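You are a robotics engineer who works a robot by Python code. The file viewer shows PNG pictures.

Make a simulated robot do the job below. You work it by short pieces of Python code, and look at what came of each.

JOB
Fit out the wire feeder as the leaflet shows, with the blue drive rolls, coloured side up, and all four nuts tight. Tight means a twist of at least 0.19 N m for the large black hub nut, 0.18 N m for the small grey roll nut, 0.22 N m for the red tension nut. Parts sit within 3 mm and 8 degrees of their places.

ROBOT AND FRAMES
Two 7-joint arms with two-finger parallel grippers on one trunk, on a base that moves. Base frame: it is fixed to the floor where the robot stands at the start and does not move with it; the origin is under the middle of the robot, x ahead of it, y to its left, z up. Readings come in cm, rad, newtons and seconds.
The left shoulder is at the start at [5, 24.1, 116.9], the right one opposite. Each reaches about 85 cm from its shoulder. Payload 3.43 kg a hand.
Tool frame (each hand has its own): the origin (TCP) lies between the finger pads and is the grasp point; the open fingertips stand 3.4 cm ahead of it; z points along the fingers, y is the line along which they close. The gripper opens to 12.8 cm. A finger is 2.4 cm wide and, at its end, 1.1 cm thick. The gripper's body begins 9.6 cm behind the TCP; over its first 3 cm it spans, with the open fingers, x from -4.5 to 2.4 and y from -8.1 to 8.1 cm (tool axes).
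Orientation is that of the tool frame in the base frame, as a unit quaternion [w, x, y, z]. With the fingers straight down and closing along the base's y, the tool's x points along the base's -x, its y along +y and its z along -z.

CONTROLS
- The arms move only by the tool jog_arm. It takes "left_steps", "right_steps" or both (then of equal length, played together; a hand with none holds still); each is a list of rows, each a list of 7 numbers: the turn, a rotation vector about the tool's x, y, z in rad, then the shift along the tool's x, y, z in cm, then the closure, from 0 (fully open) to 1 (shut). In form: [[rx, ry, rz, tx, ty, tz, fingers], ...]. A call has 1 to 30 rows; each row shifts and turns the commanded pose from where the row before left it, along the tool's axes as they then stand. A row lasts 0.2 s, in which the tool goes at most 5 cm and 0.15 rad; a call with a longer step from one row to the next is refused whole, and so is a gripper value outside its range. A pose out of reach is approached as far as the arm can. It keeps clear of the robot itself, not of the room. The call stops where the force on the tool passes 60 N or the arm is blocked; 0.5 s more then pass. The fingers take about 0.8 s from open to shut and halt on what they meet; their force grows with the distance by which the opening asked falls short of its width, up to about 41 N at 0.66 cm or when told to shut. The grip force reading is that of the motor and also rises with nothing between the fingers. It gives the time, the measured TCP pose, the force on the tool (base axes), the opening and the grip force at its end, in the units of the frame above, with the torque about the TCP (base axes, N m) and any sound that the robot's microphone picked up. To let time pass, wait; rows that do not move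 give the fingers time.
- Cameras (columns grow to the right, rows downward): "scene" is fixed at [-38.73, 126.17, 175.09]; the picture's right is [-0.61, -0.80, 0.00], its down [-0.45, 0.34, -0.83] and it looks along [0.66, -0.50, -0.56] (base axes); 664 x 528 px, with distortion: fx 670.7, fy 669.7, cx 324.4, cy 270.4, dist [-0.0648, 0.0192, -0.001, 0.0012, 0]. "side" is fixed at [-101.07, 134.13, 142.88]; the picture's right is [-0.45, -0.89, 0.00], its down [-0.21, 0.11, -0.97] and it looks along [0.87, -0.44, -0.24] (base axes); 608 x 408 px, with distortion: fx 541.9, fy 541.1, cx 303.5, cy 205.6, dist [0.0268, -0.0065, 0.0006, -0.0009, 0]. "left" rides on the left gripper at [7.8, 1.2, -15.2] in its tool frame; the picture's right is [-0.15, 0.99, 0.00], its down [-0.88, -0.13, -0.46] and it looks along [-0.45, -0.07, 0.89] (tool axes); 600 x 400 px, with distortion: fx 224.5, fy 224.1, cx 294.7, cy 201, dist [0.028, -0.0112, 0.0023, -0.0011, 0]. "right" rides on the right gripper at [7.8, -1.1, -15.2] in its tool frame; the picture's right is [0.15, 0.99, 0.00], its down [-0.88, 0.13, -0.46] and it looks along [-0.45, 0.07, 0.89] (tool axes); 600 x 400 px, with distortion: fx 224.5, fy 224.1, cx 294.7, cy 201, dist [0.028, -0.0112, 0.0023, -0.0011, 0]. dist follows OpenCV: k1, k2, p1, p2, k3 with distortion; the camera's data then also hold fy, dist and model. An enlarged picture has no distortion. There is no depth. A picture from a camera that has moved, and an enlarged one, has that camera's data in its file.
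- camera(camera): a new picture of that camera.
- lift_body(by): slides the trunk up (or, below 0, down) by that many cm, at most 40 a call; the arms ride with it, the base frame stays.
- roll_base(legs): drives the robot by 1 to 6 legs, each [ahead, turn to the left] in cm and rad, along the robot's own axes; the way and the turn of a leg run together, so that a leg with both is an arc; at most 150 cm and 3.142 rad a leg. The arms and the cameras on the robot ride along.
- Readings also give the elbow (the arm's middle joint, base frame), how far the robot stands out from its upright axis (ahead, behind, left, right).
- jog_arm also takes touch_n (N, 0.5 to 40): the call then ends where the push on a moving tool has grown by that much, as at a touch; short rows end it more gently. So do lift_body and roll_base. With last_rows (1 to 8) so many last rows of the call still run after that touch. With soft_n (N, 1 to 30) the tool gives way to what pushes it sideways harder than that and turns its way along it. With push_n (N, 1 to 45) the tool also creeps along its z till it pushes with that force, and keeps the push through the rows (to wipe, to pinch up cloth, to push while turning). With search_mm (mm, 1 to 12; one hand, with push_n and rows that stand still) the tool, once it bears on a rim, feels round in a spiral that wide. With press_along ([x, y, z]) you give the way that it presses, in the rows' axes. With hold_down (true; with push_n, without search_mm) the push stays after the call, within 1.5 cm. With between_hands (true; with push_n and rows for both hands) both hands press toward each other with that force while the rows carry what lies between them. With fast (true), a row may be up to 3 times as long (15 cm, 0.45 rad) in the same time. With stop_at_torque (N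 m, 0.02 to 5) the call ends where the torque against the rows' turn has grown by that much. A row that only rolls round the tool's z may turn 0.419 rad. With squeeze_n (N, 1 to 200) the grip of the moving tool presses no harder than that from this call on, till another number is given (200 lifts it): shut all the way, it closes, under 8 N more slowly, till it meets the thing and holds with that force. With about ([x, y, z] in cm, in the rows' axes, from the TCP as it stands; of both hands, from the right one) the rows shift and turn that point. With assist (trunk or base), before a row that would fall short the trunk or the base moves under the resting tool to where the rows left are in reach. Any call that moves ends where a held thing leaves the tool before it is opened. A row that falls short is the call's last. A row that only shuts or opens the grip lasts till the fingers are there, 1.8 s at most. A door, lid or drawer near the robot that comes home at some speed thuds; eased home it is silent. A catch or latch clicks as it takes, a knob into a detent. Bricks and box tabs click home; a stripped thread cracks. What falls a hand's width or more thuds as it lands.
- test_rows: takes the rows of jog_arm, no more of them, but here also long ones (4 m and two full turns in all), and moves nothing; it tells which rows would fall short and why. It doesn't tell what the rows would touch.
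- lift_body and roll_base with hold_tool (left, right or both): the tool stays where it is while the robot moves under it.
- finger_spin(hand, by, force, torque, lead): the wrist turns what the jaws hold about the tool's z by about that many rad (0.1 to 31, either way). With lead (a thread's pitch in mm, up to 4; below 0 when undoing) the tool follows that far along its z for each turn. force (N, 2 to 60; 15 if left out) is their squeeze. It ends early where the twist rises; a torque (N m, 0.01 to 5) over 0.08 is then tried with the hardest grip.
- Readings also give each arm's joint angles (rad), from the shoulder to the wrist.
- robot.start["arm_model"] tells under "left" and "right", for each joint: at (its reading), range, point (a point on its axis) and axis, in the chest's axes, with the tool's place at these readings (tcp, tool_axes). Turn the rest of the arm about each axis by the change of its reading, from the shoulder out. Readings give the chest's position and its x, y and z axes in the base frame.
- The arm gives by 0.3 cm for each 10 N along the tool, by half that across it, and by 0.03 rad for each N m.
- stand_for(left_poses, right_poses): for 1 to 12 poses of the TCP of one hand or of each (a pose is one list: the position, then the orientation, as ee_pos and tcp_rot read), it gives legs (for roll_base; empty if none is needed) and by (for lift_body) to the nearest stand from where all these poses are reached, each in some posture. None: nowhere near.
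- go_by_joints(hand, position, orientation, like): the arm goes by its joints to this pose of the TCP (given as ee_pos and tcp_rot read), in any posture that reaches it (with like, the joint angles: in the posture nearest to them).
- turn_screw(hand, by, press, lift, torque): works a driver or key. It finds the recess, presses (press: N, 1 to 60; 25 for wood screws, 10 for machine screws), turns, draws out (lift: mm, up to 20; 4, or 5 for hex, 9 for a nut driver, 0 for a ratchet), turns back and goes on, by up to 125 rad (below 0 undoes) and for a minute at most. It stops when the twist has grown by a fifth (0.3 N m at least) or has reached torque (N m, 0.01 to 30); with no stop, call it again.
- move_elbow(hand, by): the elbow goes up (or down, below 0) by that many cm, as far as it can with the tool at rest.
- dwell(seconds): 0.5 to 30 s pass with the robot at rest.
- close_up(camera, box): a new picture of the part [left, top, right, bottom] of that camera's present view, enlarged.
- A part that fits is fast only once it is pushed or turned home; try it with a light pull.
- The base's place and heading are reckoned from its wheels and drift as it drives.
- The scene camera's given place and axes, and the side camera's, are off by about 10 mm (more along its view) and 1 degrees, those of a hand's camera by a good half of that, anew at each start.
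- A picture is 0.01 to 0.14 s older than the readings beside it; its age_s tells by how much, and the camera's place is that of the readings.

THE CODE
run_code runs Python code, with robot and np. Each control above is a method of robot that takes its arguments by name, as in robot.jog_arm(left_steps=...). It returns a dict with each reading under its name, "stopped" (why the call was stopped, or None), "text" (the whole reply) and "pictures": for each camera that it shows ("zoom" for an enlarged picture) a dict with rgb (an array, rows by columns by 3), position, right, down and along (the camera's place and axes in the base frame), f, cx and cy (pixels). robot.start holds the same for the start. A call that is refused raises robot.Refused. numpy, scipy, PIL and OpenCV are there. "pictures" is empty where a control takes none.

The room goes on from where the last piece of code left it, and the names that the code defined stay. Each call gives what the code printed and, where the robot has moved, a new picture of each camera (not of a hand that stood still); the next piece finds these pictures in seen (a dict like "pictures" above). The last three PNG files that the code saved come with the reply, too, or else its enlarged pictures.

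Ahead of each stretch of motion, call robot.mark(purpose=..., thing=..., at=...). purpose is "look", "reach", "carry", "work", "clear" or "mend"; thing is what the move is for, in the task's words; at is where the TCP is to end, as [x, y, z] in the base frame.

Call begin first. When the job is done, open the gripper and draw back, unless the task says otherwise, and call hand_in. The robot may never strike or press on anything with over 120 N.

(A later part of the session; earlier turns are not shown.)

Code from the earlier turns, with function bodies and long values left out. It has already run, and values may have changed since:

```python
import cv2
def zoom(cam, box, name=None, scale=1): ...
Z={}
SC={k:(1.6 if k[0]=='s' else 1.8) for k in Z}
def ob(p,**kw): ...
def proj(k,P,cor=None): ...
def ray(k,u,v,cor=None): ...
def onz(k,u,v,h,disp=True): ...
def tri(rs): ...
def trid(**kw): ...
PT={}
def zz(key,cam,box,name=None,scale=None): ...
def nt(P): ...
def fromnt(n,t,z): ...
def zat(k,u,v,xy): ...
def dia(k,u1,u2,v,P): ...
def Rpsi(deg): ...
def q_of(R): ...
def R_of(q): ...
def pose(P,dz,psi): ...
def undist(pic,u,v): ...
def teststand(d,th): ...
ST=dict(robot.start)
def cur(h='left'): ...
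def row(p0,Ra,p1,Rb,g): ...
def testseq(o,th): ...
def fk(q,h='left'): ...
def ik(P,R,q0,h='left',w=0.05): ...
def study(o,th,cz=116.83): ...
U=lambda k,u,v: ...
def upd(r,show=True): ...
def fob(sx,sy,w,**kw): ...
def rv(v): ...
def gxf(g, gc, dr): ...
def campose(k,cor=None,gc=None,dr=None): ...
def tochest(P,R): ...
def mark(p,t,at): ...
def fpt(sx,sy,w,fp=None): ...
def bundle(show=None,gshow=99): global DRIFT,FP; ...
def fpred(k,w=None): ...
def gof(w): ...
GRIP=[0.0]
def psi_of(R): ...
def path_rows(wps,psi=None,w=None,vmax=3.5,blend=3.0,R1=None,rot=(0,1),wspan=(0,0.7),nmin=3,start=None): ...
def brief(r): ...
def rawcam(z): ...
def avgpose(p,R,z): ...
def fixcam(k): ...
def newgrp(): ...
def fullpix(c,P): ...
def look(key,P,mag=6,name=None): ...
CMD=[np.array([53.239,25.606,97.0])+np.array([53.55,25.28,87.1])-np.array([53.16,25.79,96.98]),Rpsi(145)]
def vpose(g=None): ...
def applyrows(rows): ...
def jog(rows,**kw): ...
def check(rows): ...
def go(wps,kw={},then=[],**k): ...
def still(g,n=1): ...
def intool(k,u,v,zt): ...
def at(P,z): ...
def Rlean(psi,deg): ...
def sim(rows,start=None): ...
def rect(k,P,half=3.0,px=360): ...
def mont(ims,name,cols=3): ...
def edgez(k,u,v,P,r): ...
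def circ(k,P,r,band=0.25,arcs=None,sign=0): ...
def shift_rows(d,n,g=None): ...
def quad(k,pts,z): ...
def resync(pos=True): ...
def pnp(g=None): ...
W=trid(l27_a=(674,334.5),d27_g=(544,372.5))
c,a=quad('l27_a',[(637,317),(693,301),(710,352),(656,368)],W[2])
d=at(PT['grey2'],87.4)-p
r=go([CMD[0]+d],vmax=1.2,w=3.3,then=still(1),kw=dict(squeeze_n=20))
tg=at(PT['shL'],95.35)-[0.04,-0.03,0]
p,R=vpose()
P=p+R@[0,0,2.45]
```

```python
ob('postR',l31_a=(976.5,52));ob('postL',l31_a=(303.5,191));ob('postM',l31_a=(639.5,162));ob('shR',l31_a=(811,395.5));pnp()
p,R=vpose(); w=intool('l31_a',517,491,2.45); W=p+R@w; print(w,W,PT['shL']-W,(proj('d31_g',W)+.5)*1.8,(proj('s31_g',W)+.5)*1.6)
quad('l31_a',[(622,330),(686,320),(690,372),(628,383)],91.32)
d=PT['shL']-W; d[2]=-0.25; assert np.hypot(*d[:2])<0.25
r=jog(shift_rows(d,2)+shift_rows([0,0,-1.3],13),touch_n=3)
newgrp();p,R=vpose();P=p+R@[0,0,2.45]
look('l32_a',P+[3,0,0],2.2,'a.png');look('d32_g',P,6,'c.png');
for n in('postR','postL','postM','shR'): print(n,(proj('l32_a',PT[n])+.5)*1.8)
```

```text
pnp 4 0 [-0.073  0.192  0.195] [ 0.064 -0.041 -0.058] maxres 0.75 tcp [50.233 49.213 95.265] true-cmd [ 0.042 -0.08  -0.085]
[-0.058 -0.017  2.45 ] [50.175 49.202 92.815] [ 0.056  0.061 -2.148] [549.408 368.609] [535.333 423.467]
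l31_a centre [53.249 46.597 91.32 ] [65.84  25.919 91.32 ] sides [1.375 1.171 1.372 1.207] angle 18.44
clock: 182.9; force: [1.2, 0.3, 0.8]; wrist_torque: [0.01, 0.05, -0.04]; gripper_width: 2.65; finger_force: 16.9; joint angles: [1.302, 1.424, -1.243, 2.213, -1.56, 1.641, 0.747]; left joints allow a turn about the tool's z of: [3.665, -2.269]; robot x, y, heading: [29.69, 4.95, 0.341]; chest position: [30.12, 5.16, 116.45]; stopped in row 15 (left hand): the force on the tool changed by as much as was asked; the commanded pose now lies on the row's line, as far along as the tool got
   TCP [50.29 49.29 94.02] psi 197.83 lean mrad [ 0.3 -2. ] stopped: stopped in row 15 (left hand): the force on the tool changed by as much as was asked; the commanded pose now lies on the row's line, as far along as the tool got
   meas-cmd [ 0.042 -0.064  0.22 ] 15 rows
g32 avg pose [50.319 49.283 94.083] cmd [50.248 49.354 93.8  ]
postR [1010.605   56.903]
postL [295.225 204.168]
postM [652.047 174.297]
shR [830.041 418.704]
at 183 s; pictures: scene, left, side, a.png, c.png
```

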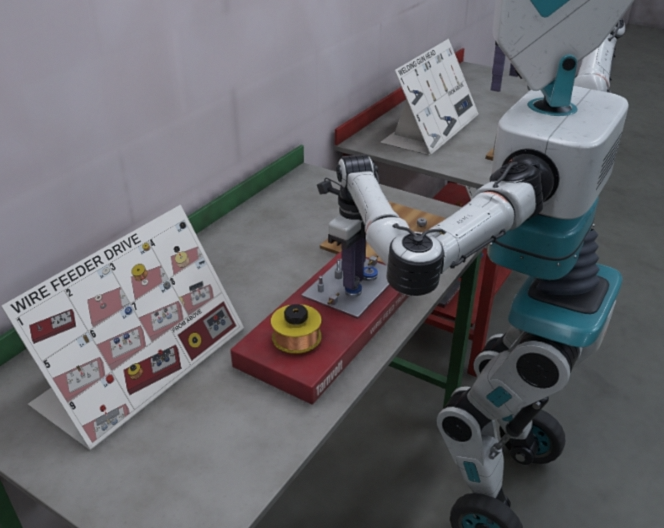

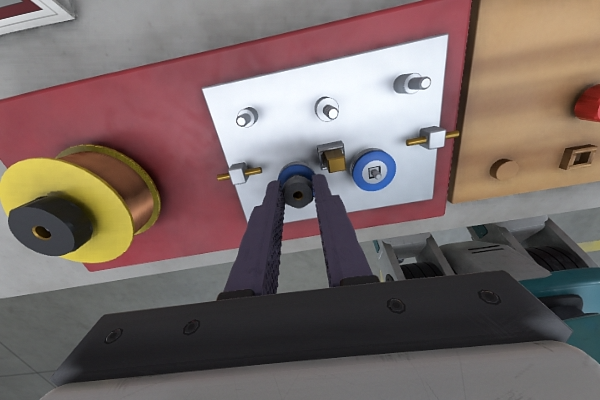

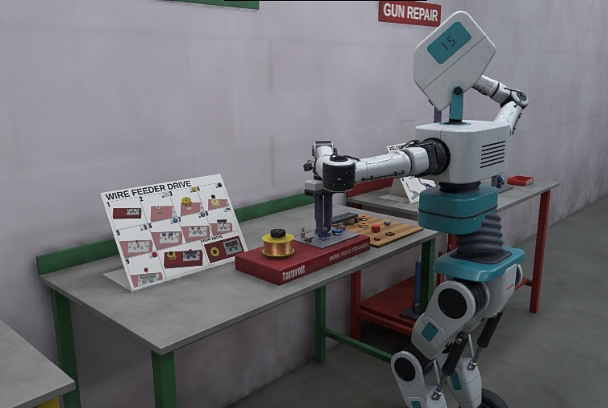

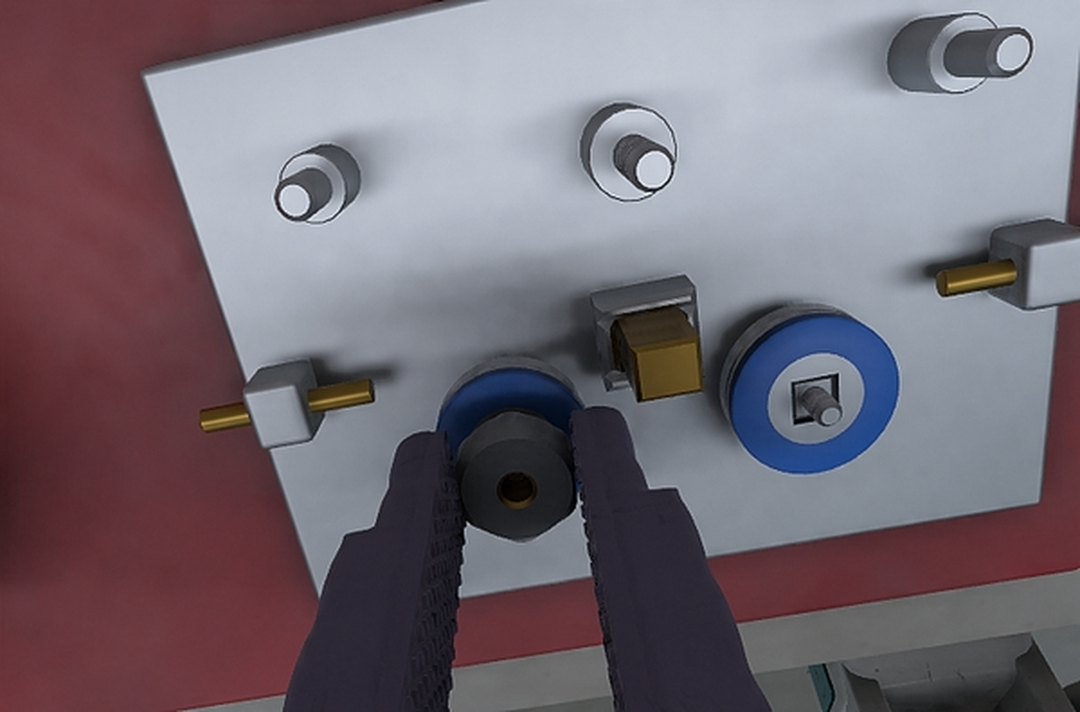

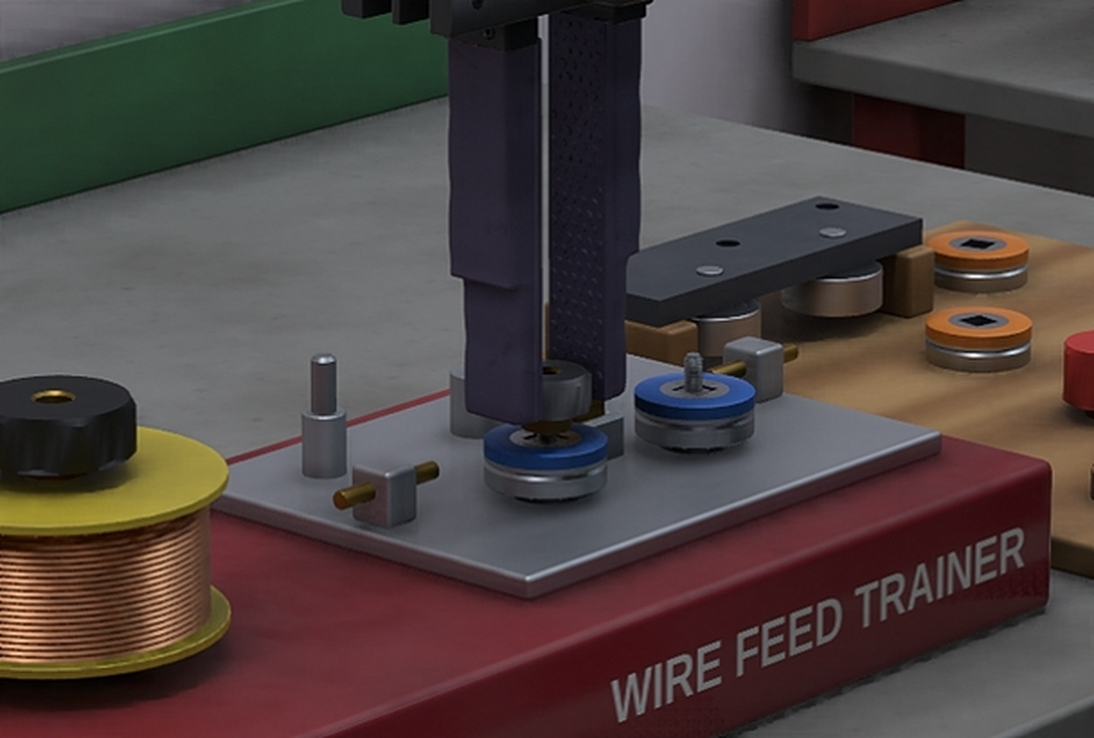

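```python
ob('postR',l32_a=(1013.5,53));ob('postL',l32_a=(294.5,201));ob('postM',l32_a=(653,170.5));ob('shR',l32_a=(831,416));pnp()
p,R=vpose(); CMD[0][2]=p[2]+0.06; print('nut axis',p+R@w,PT['shL'])
PROF=np.array([0.18,0.33,0.37,0.37,0.37,0.31,0.164])
def tz(): return float(ST['left_wrist_torque'][2])
def short(r,tag=''):
    upd(r,False); p,R=cur()
    extra=[l for l in r['text'].split('\n') if l.startswith(('stopped','sound','heard')) or 'sound' in l or 'mean' in l and 'left' in l]
    print(tag,'t',r['clock'],'F',r['left_force'],'Tq',r['left_wrist_torque'],'w',r['left_gripper_width'],r['left_finger_force'],'p',p,'psi',psi_of(R).round(1),extra); return r
def jq(rows,tag='',**kw):
    r=robot.jog_arm(left_steps=rows,**kw); GRIP[0]=rows[-1][6]; applyrows(rows); return short(r,tag)
mark('work','grey roll nut',at(PT['shL'],93.7))
rows=[]
for i,a in enumerate(np.repeat(PROF/3,3)):
    c=np.array([w[0],0,0]); s=c-rv([0,0,a])@c; rows.append([0,0,float(a),float(s[0]),float(s[1]),float(a/(2*np.pi)*0.1+(0.025 if i<2 else 0)),1.0])
rows7=[]
for i,a in enumerate(PROF):
    c=np.array([w[0],0,0]); s=c-rv([0,0,a])@c; rows7.append([0,0,float(a),float(s[0]),float(s[1]),float(a/(2*np.pi)*0.1+(0.05 if i<1 else 0)),1.0])
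try: r=jq(rows7,'fwd',stop_at_torque=0.12)
except robot.Refused as e:
    print('refused',e)
    rows=[]
    for i,a in enumerate(np.full(14,2.094/14)):
        c=np.array([w[0],0,0]); s=c-rv([0,0,a])@c; rows.append([0,0,float(a),float(s[0]),float(s[1]),float(a/(2*np.pi)*0.1+(0.05 if i<1 else 0)),1.0])
    r=jq(rows,'fwd',stop_at_torque=0.12)
newgrp();P=at(PT['shL'],91.5)
look('l33_a',P+[3,-2,0],2.2,'a.png');look('d33_g',P,6,'c.png');look('s33_g',P,6,'b.png')
for n in('postR','postL','postM','shR'): print(n,(proj('l33_a',PT[n])+.5)*1.8)
```

```text
pnp 4 0 [-0.034  0.186  0.031] [-0.064 -0.004 -0.035] maxres 0.49 tcp [50.255 49.279 94.048] true-cmd [ 0.007 -0.075  0.248]
nut axis [50.197 49.269 91.598] [50.231 49.263 90.667]
fwd t 184.7 F [0.6, 0.6, 2.2] Tq [-0.02, 0.09, 0.02] w 2.65 17.1 p [50.25 49.24 93.98] psi 77.7 []
g33 avg pose [50.236 49.284 94.018] cmd [50.181 49.281 94.025]
postR [128.942 242.489]
postL [581.069 628.603]
postM [383.839 464.393]
shR [473.169 129.744]
at 185 s; pictures: scene, left, side, a.png, c.png, b.png
```

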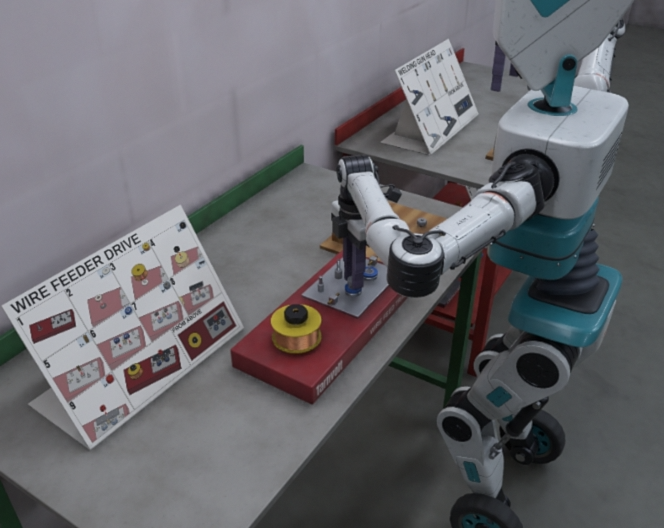

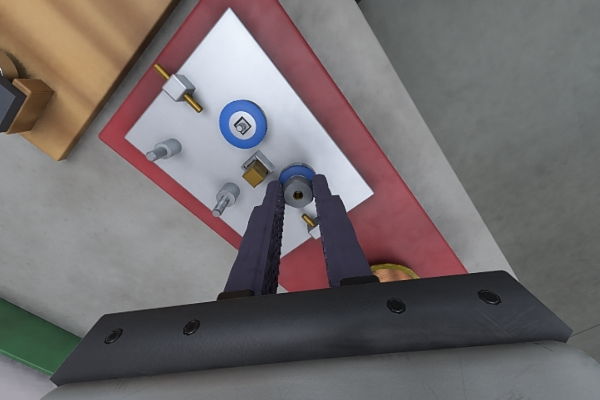

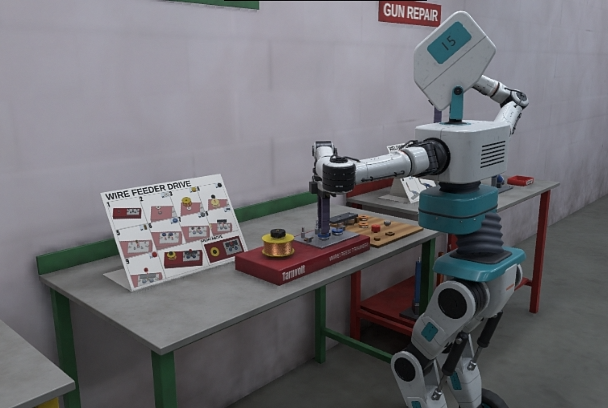

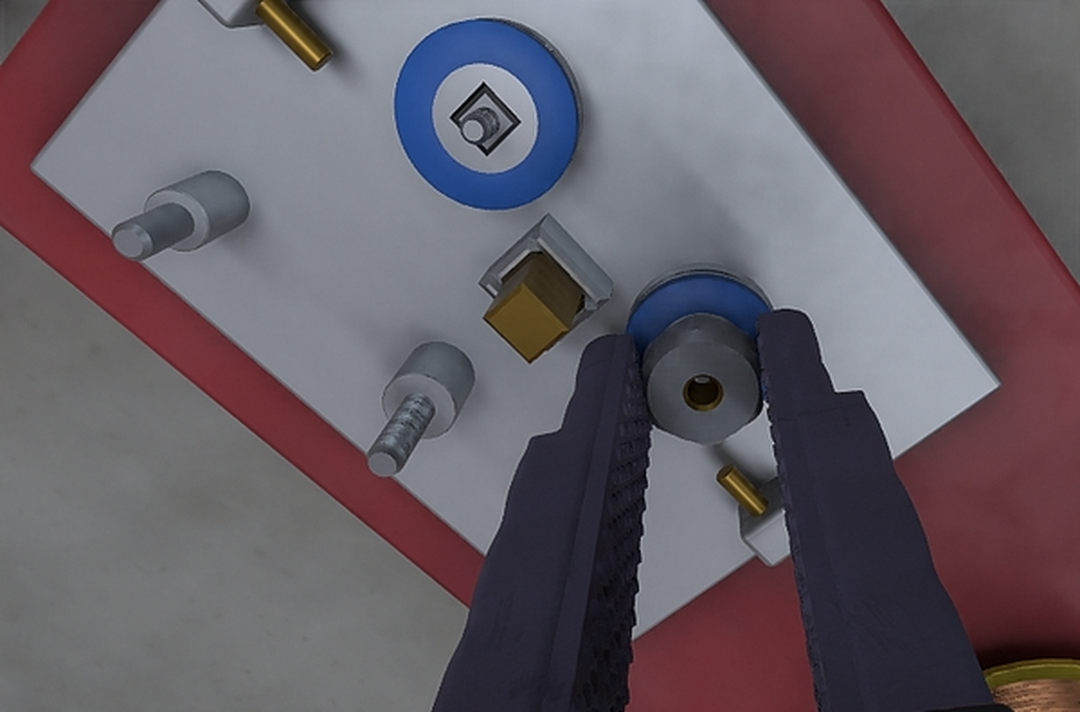

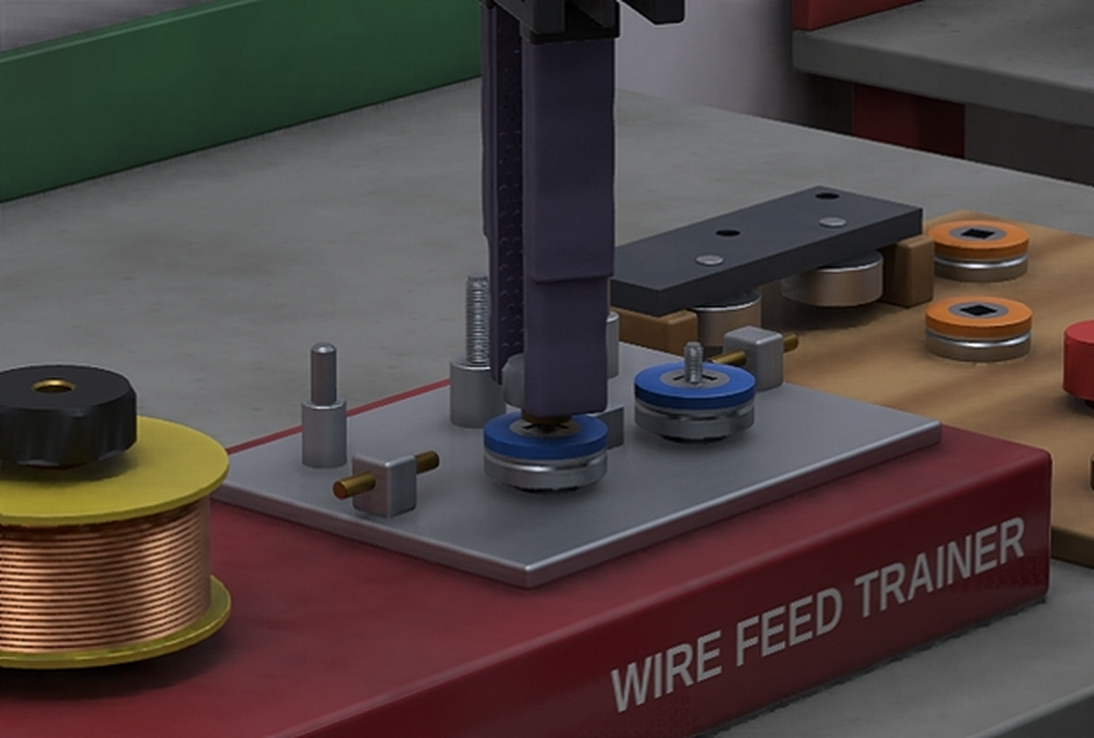

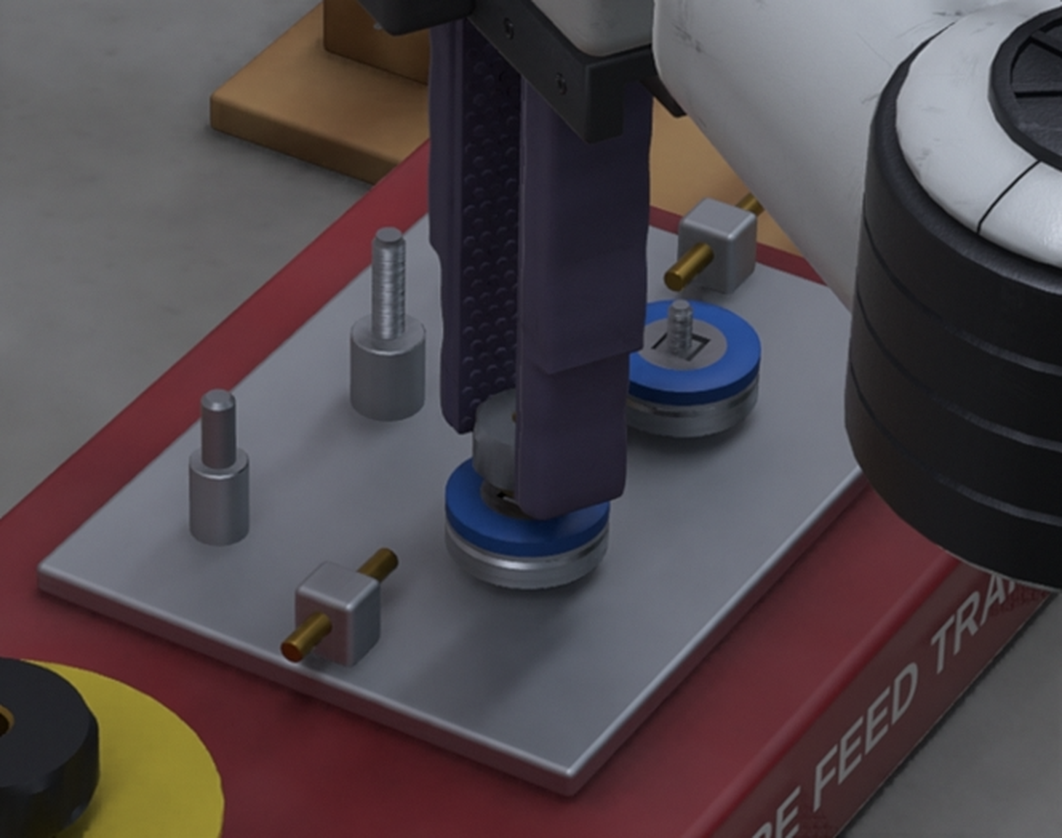

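```python
ob('postR',l33_a=(127.5,243));ob('postM',l33_a=(382,464));ob('shR',l33_a=(472,130.5));pnp()
def back(wopen,prof=PROF,shift=None):
    g=gof(wopen); rows=still(g)+[[0,0,-float(a),0,0,0,g] for a in prof]
    if shift is not None: rows[1][3:6]=[float(v) for v in CMD[1].T@shift]
    return jq(rows,'back')
def fwd(lead,prof=PROF,sq=12,tq=0.1):
    r=jq(still(1),'shut',squeeze_n=sq)
    return jq([[0,0,float(a),0,0,float(a/(2*np.pi)*lead),1.0] for a in prof],'fwd ',stop_at_torque=tq)
sh=(PT['shL']-vpose()[0])*[1,1,0]; print(sh)
for i in range(5):
    r=back(3.35,shift=sh if i==0 else None)
    if r['stopped']: break
    r=fwd(0.1)
    if r['stopped'] or np.linalg.norm(r['left_force'])>8: break
newgrp();P=at(PT['shL'],91.5)
look('l34_a',P+[3,-2,0],2.2,'a.png');look('d34_g',P,6,'c.png');look('s34_g',P,6,'b.png')
def crop(k,P,h=45,s=6):
    u,v=proj(k,P); M=np.array([[s,0,-s*(u-h)],[0,s,-s*(v-h)]],float); im=cv2.warpAffine(Z[k]['rgb'],M,(2*h*s,2*h*s),flags=cv2.INTER_CUBIC); return (255*(im/255.)**0.65).astype(np.uint8)
Q=at(PT['shL'],90.3)
mont([crop('d33_g',Q,40,5),crop('d34_g',Q,40,5),crop('s33_g',Q,50,4),crop('s34_g',Q,50,4)],'c.png',2)
```

```text
pnp 3 0 [-0.026  0.016  0.132] [-0.039  0.003  0.014] maxres 0.47 tcp [50.197 49.287 94.032] true-cmd [0.017 0.006 0.007]
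[ 0.034 -0.023 -0.   ]
back t 187.1 F [-0.6, -0.3, -0.2] Tq [0.0, 0.0, -0.02] w 3.32 0.1 p [50.13 49.18 93.9 ] psi 197.9 []
shut t 188.2 F [-2.0, 1.3, 0.4] Tq [0.0, 0.01, -0.02] w 2.62 8.6 p [50.19 49.24 93.83] psi 197.8 ['left_mean force: [-0.33, 0.88, 0.26]']
fwd  t 190.0 F [-1.0, 2.6, -0.6] Tq [0.05, 0.0, 0.0] w 2.62 8.5 p [50.19 49.24 93.8 ] psi 78.0 []
back t 192.2 F [-0.2, 0.7, 0.6] Tq [-0.01, 0.02, -0.01] w 3.36 0.2 p [50.28 49.14 93.83] psi 198.1 []
shut t 193.1 F [-1.3, 0.5, 0.1] Tq [-0.02, 0.02, -0.01] w 2.67 8.3 p [50.12 49.18 93.87] psi 197.6 ['left_mean force: [-0.41, 1.09, 0.3]']
fwd  t 194.9 F [-0.4, 4.2, 1.4] Tq [0.13, 0.14, 0.03] w 2.68 7.6 p [50.09 49.16 93.83] psi 77.6 []
back t 197.1 F [0.1, -0.4, 0.1] Tq [-0.02, -0.02, -0.05] w 3.39 0.1 p [50.23 49.19 93.87] psi 197.8 []
shut t 198.0 F [0.0, 1.1, 0.0] Tq [0.03, 0.01, -0.02] w 2.65 7.6 p [50.19 49.29 93.84] psi 197.9 ['left_mean force: [-0.37, 0.29, 0.0]']
fwd  t 199.9 F [-0.7, 2.6, 0.6] Tq [0.04, -0.01, 0.02] w 2.64 7.4 p [50.18 49.27 93.81] psi 78.1 []
back t 202.3 F [0.2, -0.3, 0.4] Tq [-0.04, 0.02, 0.0] w 3.35 0.0 p [50.17 49.09 93.84] psi 197.9 []
shut t 203.4 F [-1.7, 1.8, 0.2] Tq [0.05, 0.0, -0.08] w 2.64 7.2 p [50.19 49.15 93.78] psi 197.6 ['left_mean force: [-0.25, 0.72, -0.23]']
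fwd  t 205.2 F [0.2, 3.4, 0.1] Tq [0.09, -0.04, 0.0] w 2.64 7.6 p [50.19 49.13 93.75] psi 78.1 []
back t 207.4 F [-0.8, 0.8, 0.0] Tq [-0.01, 0.03, -0.01] w 3.34 0.0 p [50.16 49.06 93.77] psi 197.8 []
shut t 208.6 F [-2.7, 2.1, 0.5] Tq [0.01, 0.01, -0.03] w 2.65 7.3 p [50.12 49.3  93.8 ] psi 197.7 ['left_mean force: [-0.67, 1.01, 0.16]']
fwd  t 210.4 F [-0.2, 4.1, 0.1] Tq [0.04, 0.03, 0.0] w 2.65 7.2 p [50.17 49.35 93.77] psi 77.7 []
g34 avg pose [50.197 49.337 93.792] cmd [50.215 49.257 93.858]
at 210 s; pictures: scene, side, a.png, b.png, c.png
```

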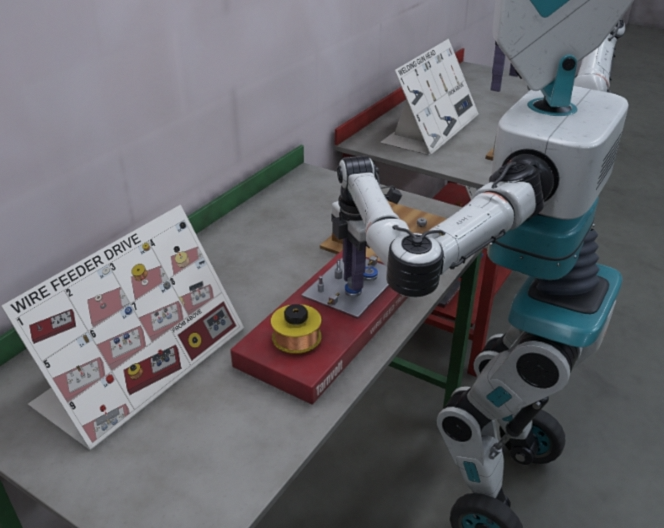

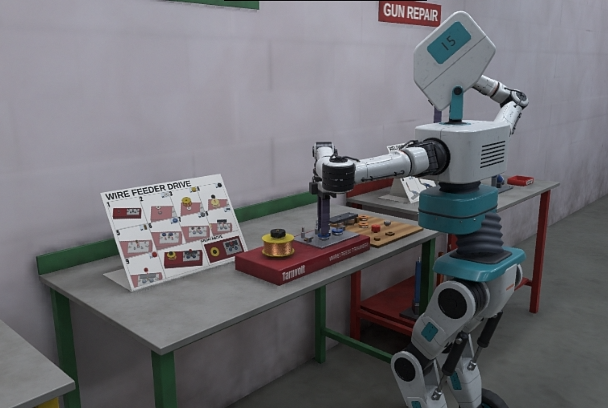

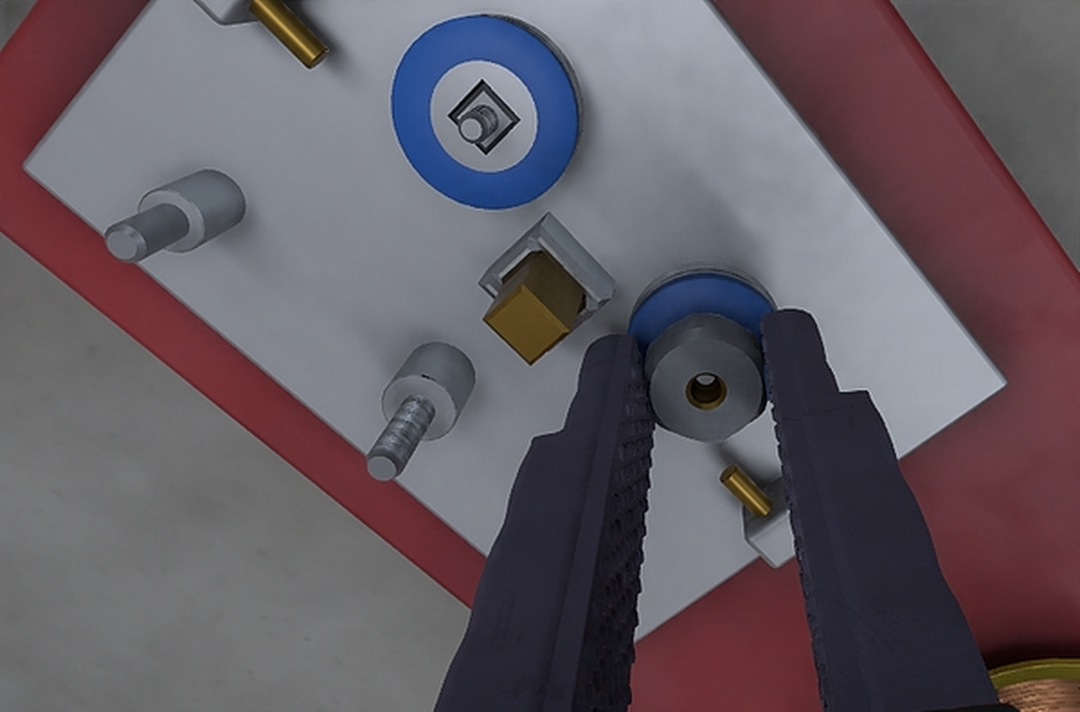

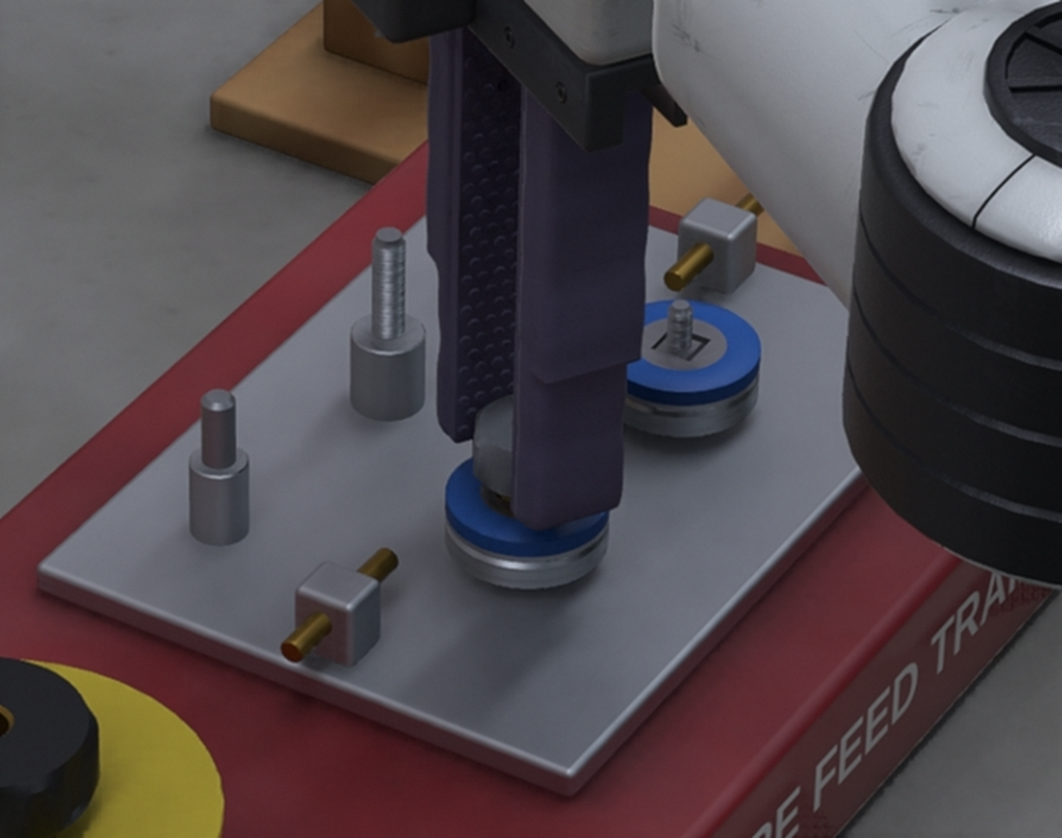

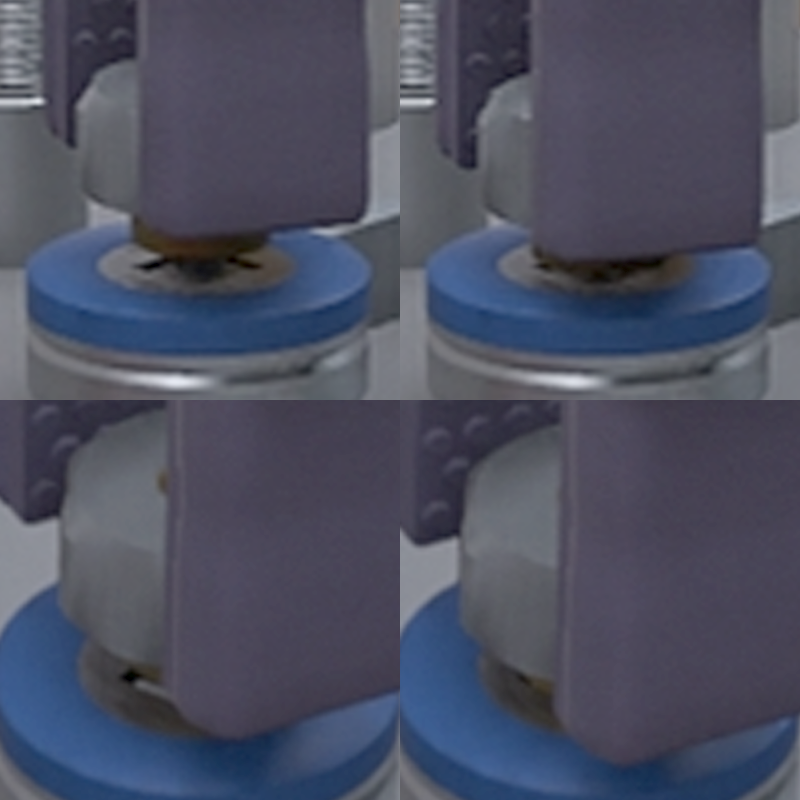

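```python
SLOW=np.array([0.15]+[0.2243]*8+[0.15])
for i in range(7):
    r=back(3.35,shift=np.array([-0.02,0.06,0.03]) if i==0 else None)
    if r['stopped']: break
    r=fwd(0.1,prof=PROF if i<4 else SLOW,sq=14,tq=0.09)
    if r['stopped'] or np.linalg.norm(r['left_force'])>8: break
print(i)
newgrp();P=at(PT['shL'],91.5)
look('l35_a',P,4,'a.png');look('d35_g',P,6,'c.png');look('s35_g',P,6,'b.png')
mont([crop('d35_g',Q,40,5),crop('s35_g',Q,50,4)],'c.png',2)
```

```text
back t 212.6 F [0.4, -0.7, 0.1] Tq [0.0, 0.01, -0.04] w 3.35 0.0 p [50.16 49.26 93.77] psi 197.8 []
shut t 213.6 F [-2.3, 2.7, 0.9] Tq [0.03, -0.05, -0.06] w 2.65 11.3 p [50.14 49.31 93.77] psi 197.9 ['left_mean force: [-0.52, 0.4, -0.14]']
fwd  t 215.6 F [-2.7, 1.1, -0.9] Tq [0.04, 0.14, 0.05] w 2.65 11.3 p [50.17 49.37 93.77] psi 77.7 []
back t 217.8 F [-0.1, -0.7, 0.1] Tq [-0.01, 0.01, -0.02] w 3.33 0.0 p [50.19 49.15 93.69] psi 197.8 []
shut t 218.8 F [0.3, 0.7, -0.1] Tq [0.12, 0.05, 0.01] w 2.66 11.8 p [50.06 49.23 93.66] psi 197.7 ['left_mean force: [-0.25, 0.58, 0.13]']
fwd  t 220.7 F [-0.2, 0.6, -0.4] Tq [0.05, 0.14, -0.01] w 2.66 11.6 p [50.06 49.23 93.63] psi 77.7 []
back t 223.0 F [0.3, 0.3, -0.3] Tq [0.01, 0.0, 0.02] w 3.35 0.1 p [50.02 49.2  93.71] psi 198.1 []
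shut t 224.1 F [-0.1, 0.7, 0.9] Tq [-0.08, 0.0, 0.0] w 2.62 11.4 p [50.03 49.22 93.7 ] psi 197.5 ['left_mean force: [0.07, 0.5, -0.11]']
fwd  t 225.9 F [-2.3, 0.2, 1.3] Tq [-0.04, -0.04, 0.01] w 2.62 11.5 p [50.06 49.25 93.66] psi 77.5 []
back t 228.2 F [-1.4, 0.6, -0.6] Tq [-0.02, 0.03, -0.03] w 3.36 0.0 p [50.1  49.23 93.63] psi 197.9 []
shut t 229.2 F [0.3, 0.7, 0.7] Tq [0.09, 0.08, 0.02] w 2.63 11.9 p [50.04 49.22 93.63] psi 197.9 ['left_mean force: [-0.17, 0.45, 0.07]']
fwd  t 231.0 F [-0.2, 1.1, 0.0] Tq [-0.04, -0.05, 0.01] w 2.63 10.9 p [50.16 49.34 93.73] psi 77.7 []
back t 233.6 F [-0.2, -0.4, 0.9] Tq [-0.02, 0.02, -0.02] w 3.35 0.1 p [50.2  49.3  93.72] psi 197.6 []
shut t 234.6 F [1.3, 2.0, 0.4] Tq [0.02, 0.0, -0.01] w 2.63 11.7 p [50.19 49.33 93.72] psi 197.7 ['left_mean force: [0.0, 0.17, -0.01]']
fwd  t 236.3 F [-0.4, 0.1, 0.4] Tq [0.07, -0.04, -0.02] w 2.63 12.0 p [50.19 49.3  93.7 ] psi 136.7 ['stopped in row 7 (left hand): the torque grew by the amount asked; the commanded pose is now the measured one']
4
g35 avg pose [50.195 49.282 93.662] cmd [50.195 49.317 93.722]
at 236 s; pictures: scene, left, side, a.png, b.png, c.png
```

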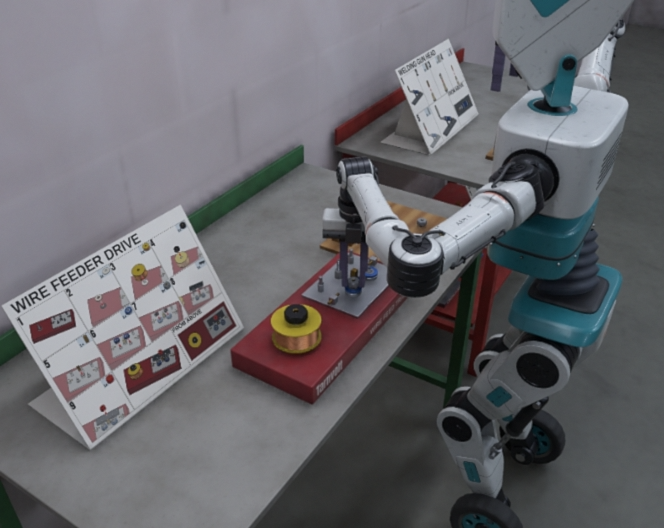

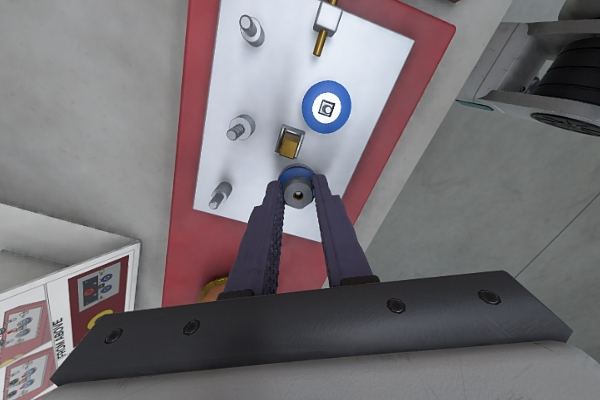

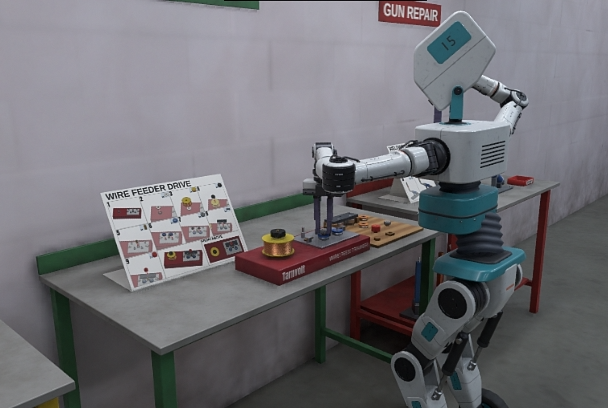

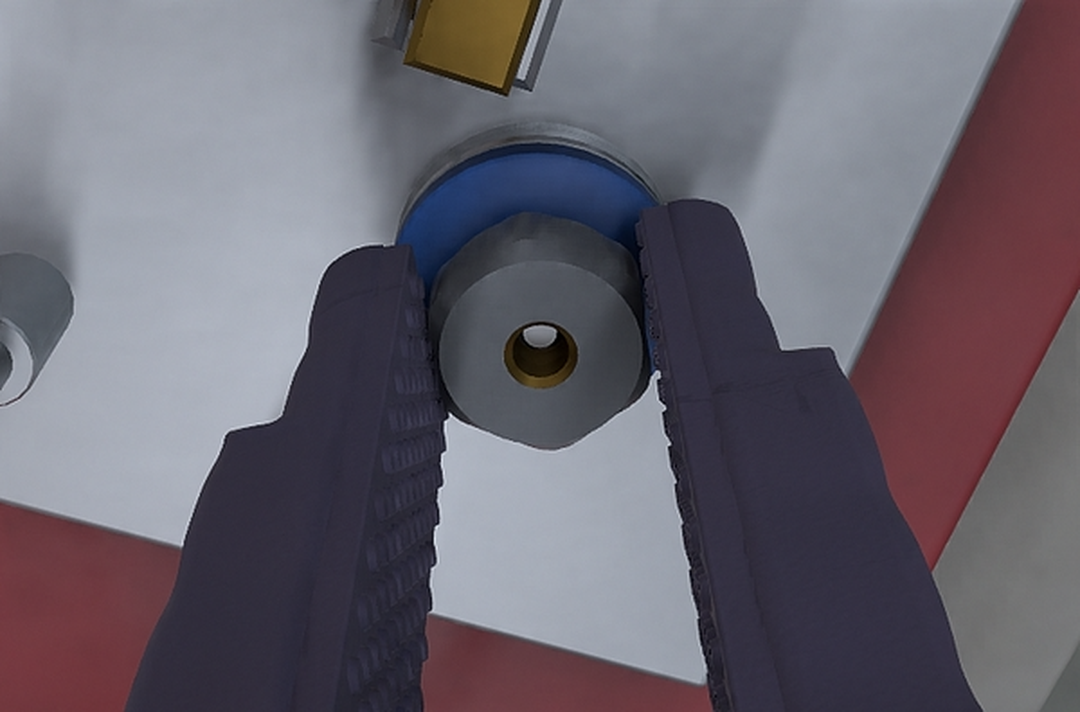

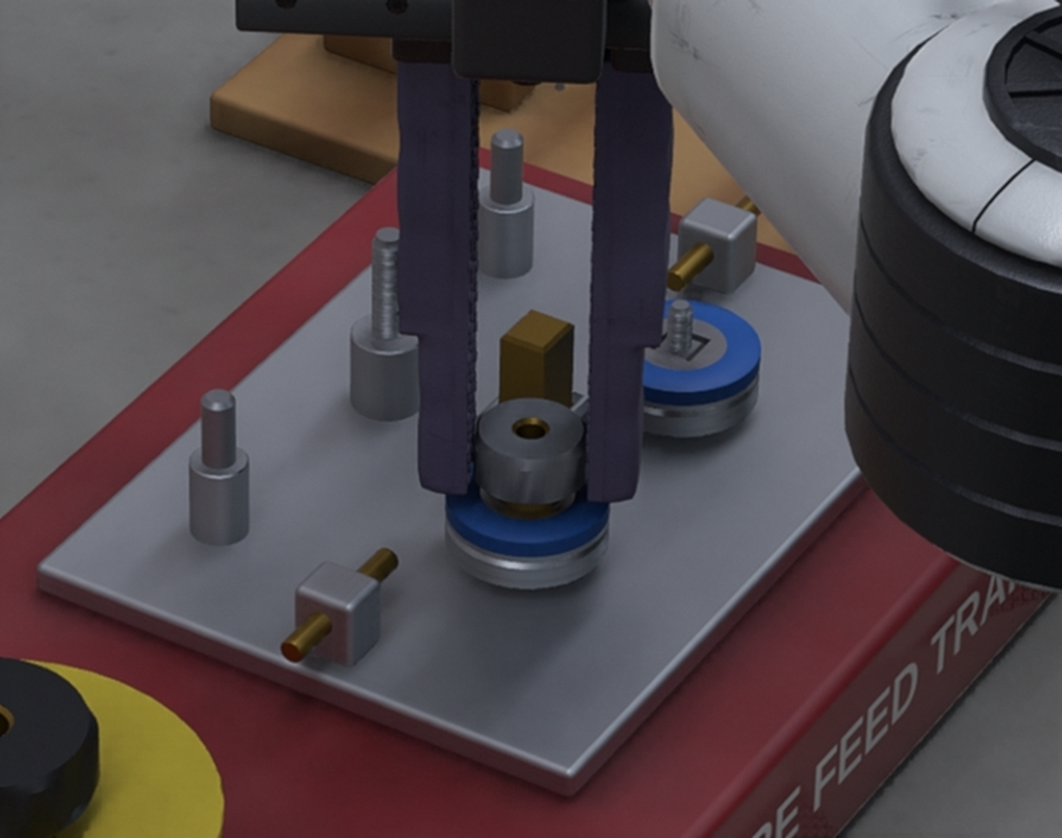

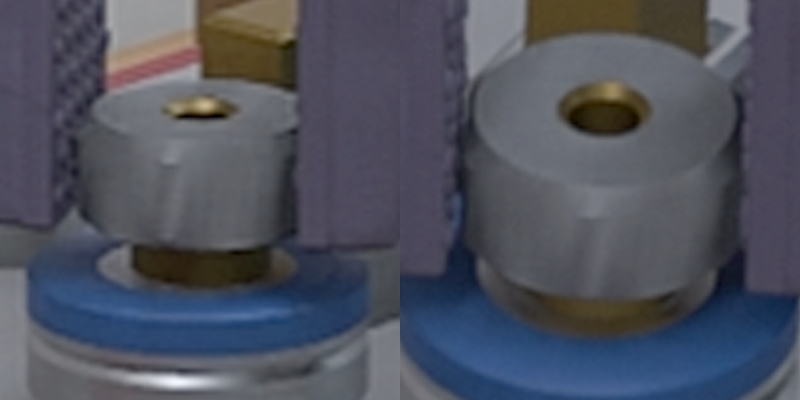

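```python
def tighten(tq,amax=1.0):
    jq(still(1),'grip',squeeze_n=200); p0=psi_of(cur()[1])
    n=int(min(30,amax/0.04))
    r=jq([[0,0,0.04,0,0,0,1.0]]*n,'tight',stop_at_torque=tq); print('turned',p0-psi_of(cur()[1])); print(r['text'] if 'sound' in r['text'] or 'crack' in r['text'] else ''); return r
r=tighten(0.28)
newgrp();P=at(PT['shL'],91.5)
look('l36_a',P,4,'a.png');look('l36_b',P+[3,-2,0],2.2,'b.png')
for n in('postR','postL','postM','shR'): print(n,(proj('l36_b',PT[n])+.5)*1.8)
```

```text
grip t 237.0 F [0.5, 0.1, 0.1] Tq [0.0, 0.0, 0.0] w 2.6 38.9 p [50.19 49.3  93.7 ] psi 136.7 ['left_mean force: [0.0, 0.03, 0.06]']
tight t 241.3 F [-0.8, 0.5, 0.5] Tq [-0.13, 0.09, -0.16] w 2.6 38.7 p [50.19 49.29 93.7 ] psi 117.2 ['stopped in row 10 (left hand): the torque grew by the amount asked; the commanded pose is now the measured one']
turned 19.44606572735688

g36 avg pose [50.289 49.27  93.669] cmd [50.195 49.317 93.722]
postR [230.345 -62.173]
postL [360.947 611.665]
postM [321.589 346.997]
shR [641.093 124.912]
at 241 s; pictures: scene, left, side, a.png, b.png
```

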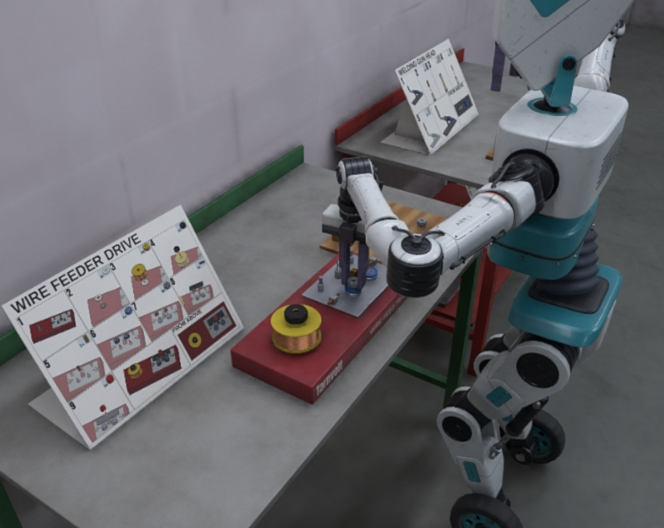

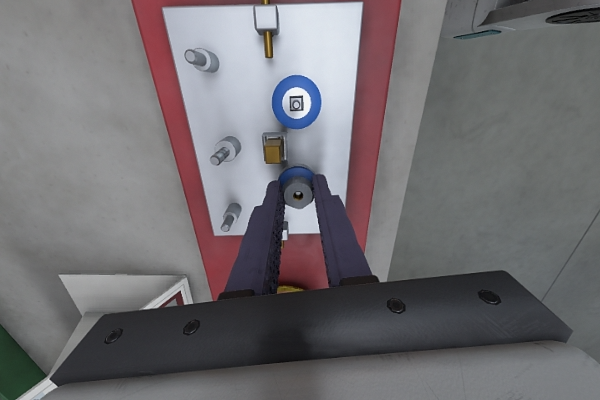

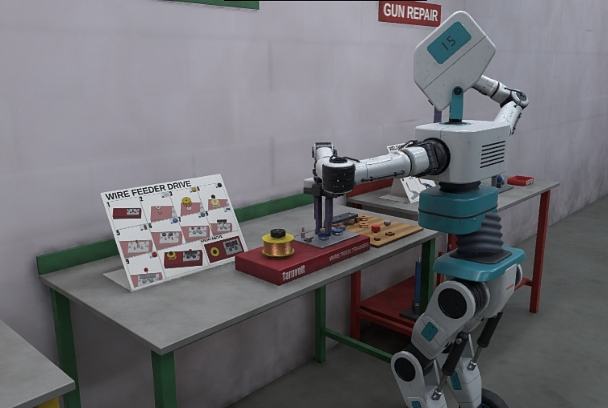

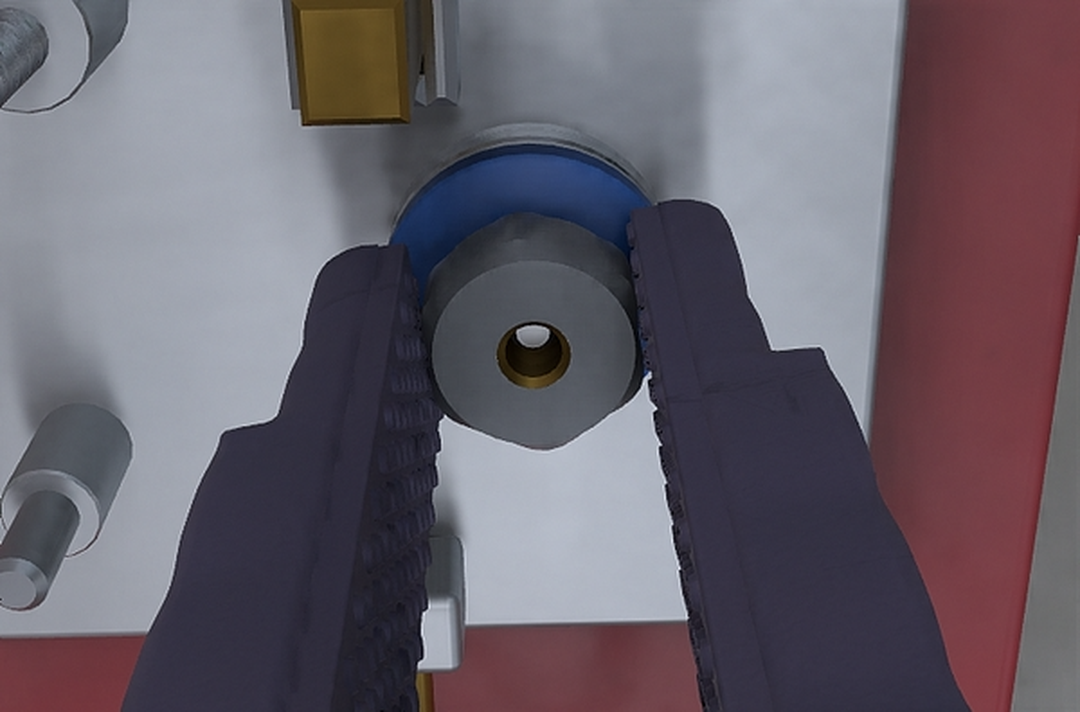

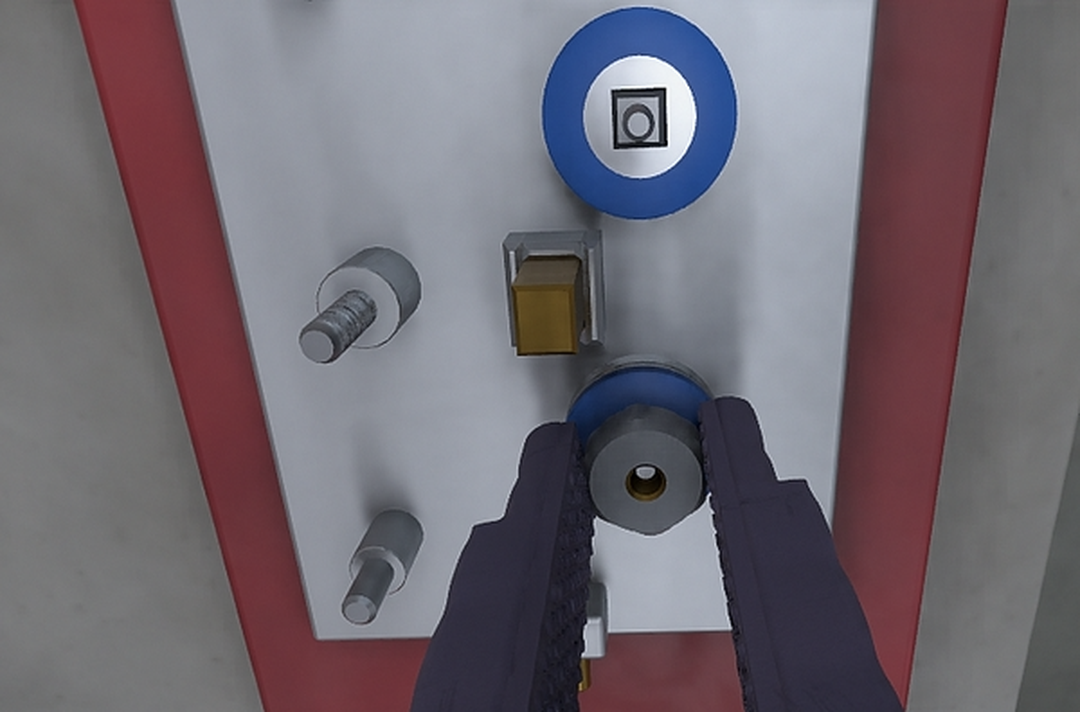

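```python
r=jq([[0,0,0.02,0,0,0,1.0]]*2,'check')
print(r['text'])
```

```text
check t 241.9 F [0.3, -0.3, -0.5] Tq [0.12, -0.09, 0.28] w 2.6 38.7 p [50.19 49.29 93.7 ] psi 116.0 []
clock: 241.9
left_ee_pos: [50.19, 49.29, 93.7]
left_tcp_rot: [0.003, 0.848, -0.53, 0.0]
left_force: [0.3, -0.3, -0.5]
left_wrist_torque: [0.12, -0.09, 0.28]
left_gripper_width: 2.6
left_finger_force: 38.7
left_joint angles: [1.22, 1.417, -1.171, 2.211, -1.576, 1.644, -0.679]
left_elbow: [22.19, 60.14, 115.12]
right_ee_pos: [67.53, -16.21, 119.95]
right_tcp_rot: [0.0, -0.172, 0.985, 0.0]
right_force: [0.9, -0.3, -0.2]
right_wrist_torque: [-0.01, -0.02, 0.0]
right_gripper_width: 12.8
right_finger_force: 0.0
right_joint angles: [2.862, 1.176, -2.079, 1.993, -0.841, 2.018, -2.278]
right_elbow: [56.75, -40.46, 129.45]
left joints allow a turn about the tool's z of: [2.269, -3.665]
trunk travel left (down, up): [-33.7, 6.4]
robot x, y, heading: [29.69, 4.95, 0.341]
stands out: [40.7, 28.0, 60.9, 59.0]
chest position: [30.14, 5.06, 116.5]
chest axes: [[0.9407, 0.3394, 0.0], [-0.3394, 0.9407, 0.0], [0.0, 0.0, 1.0]]
at 242 s; pictures: scene, side
```

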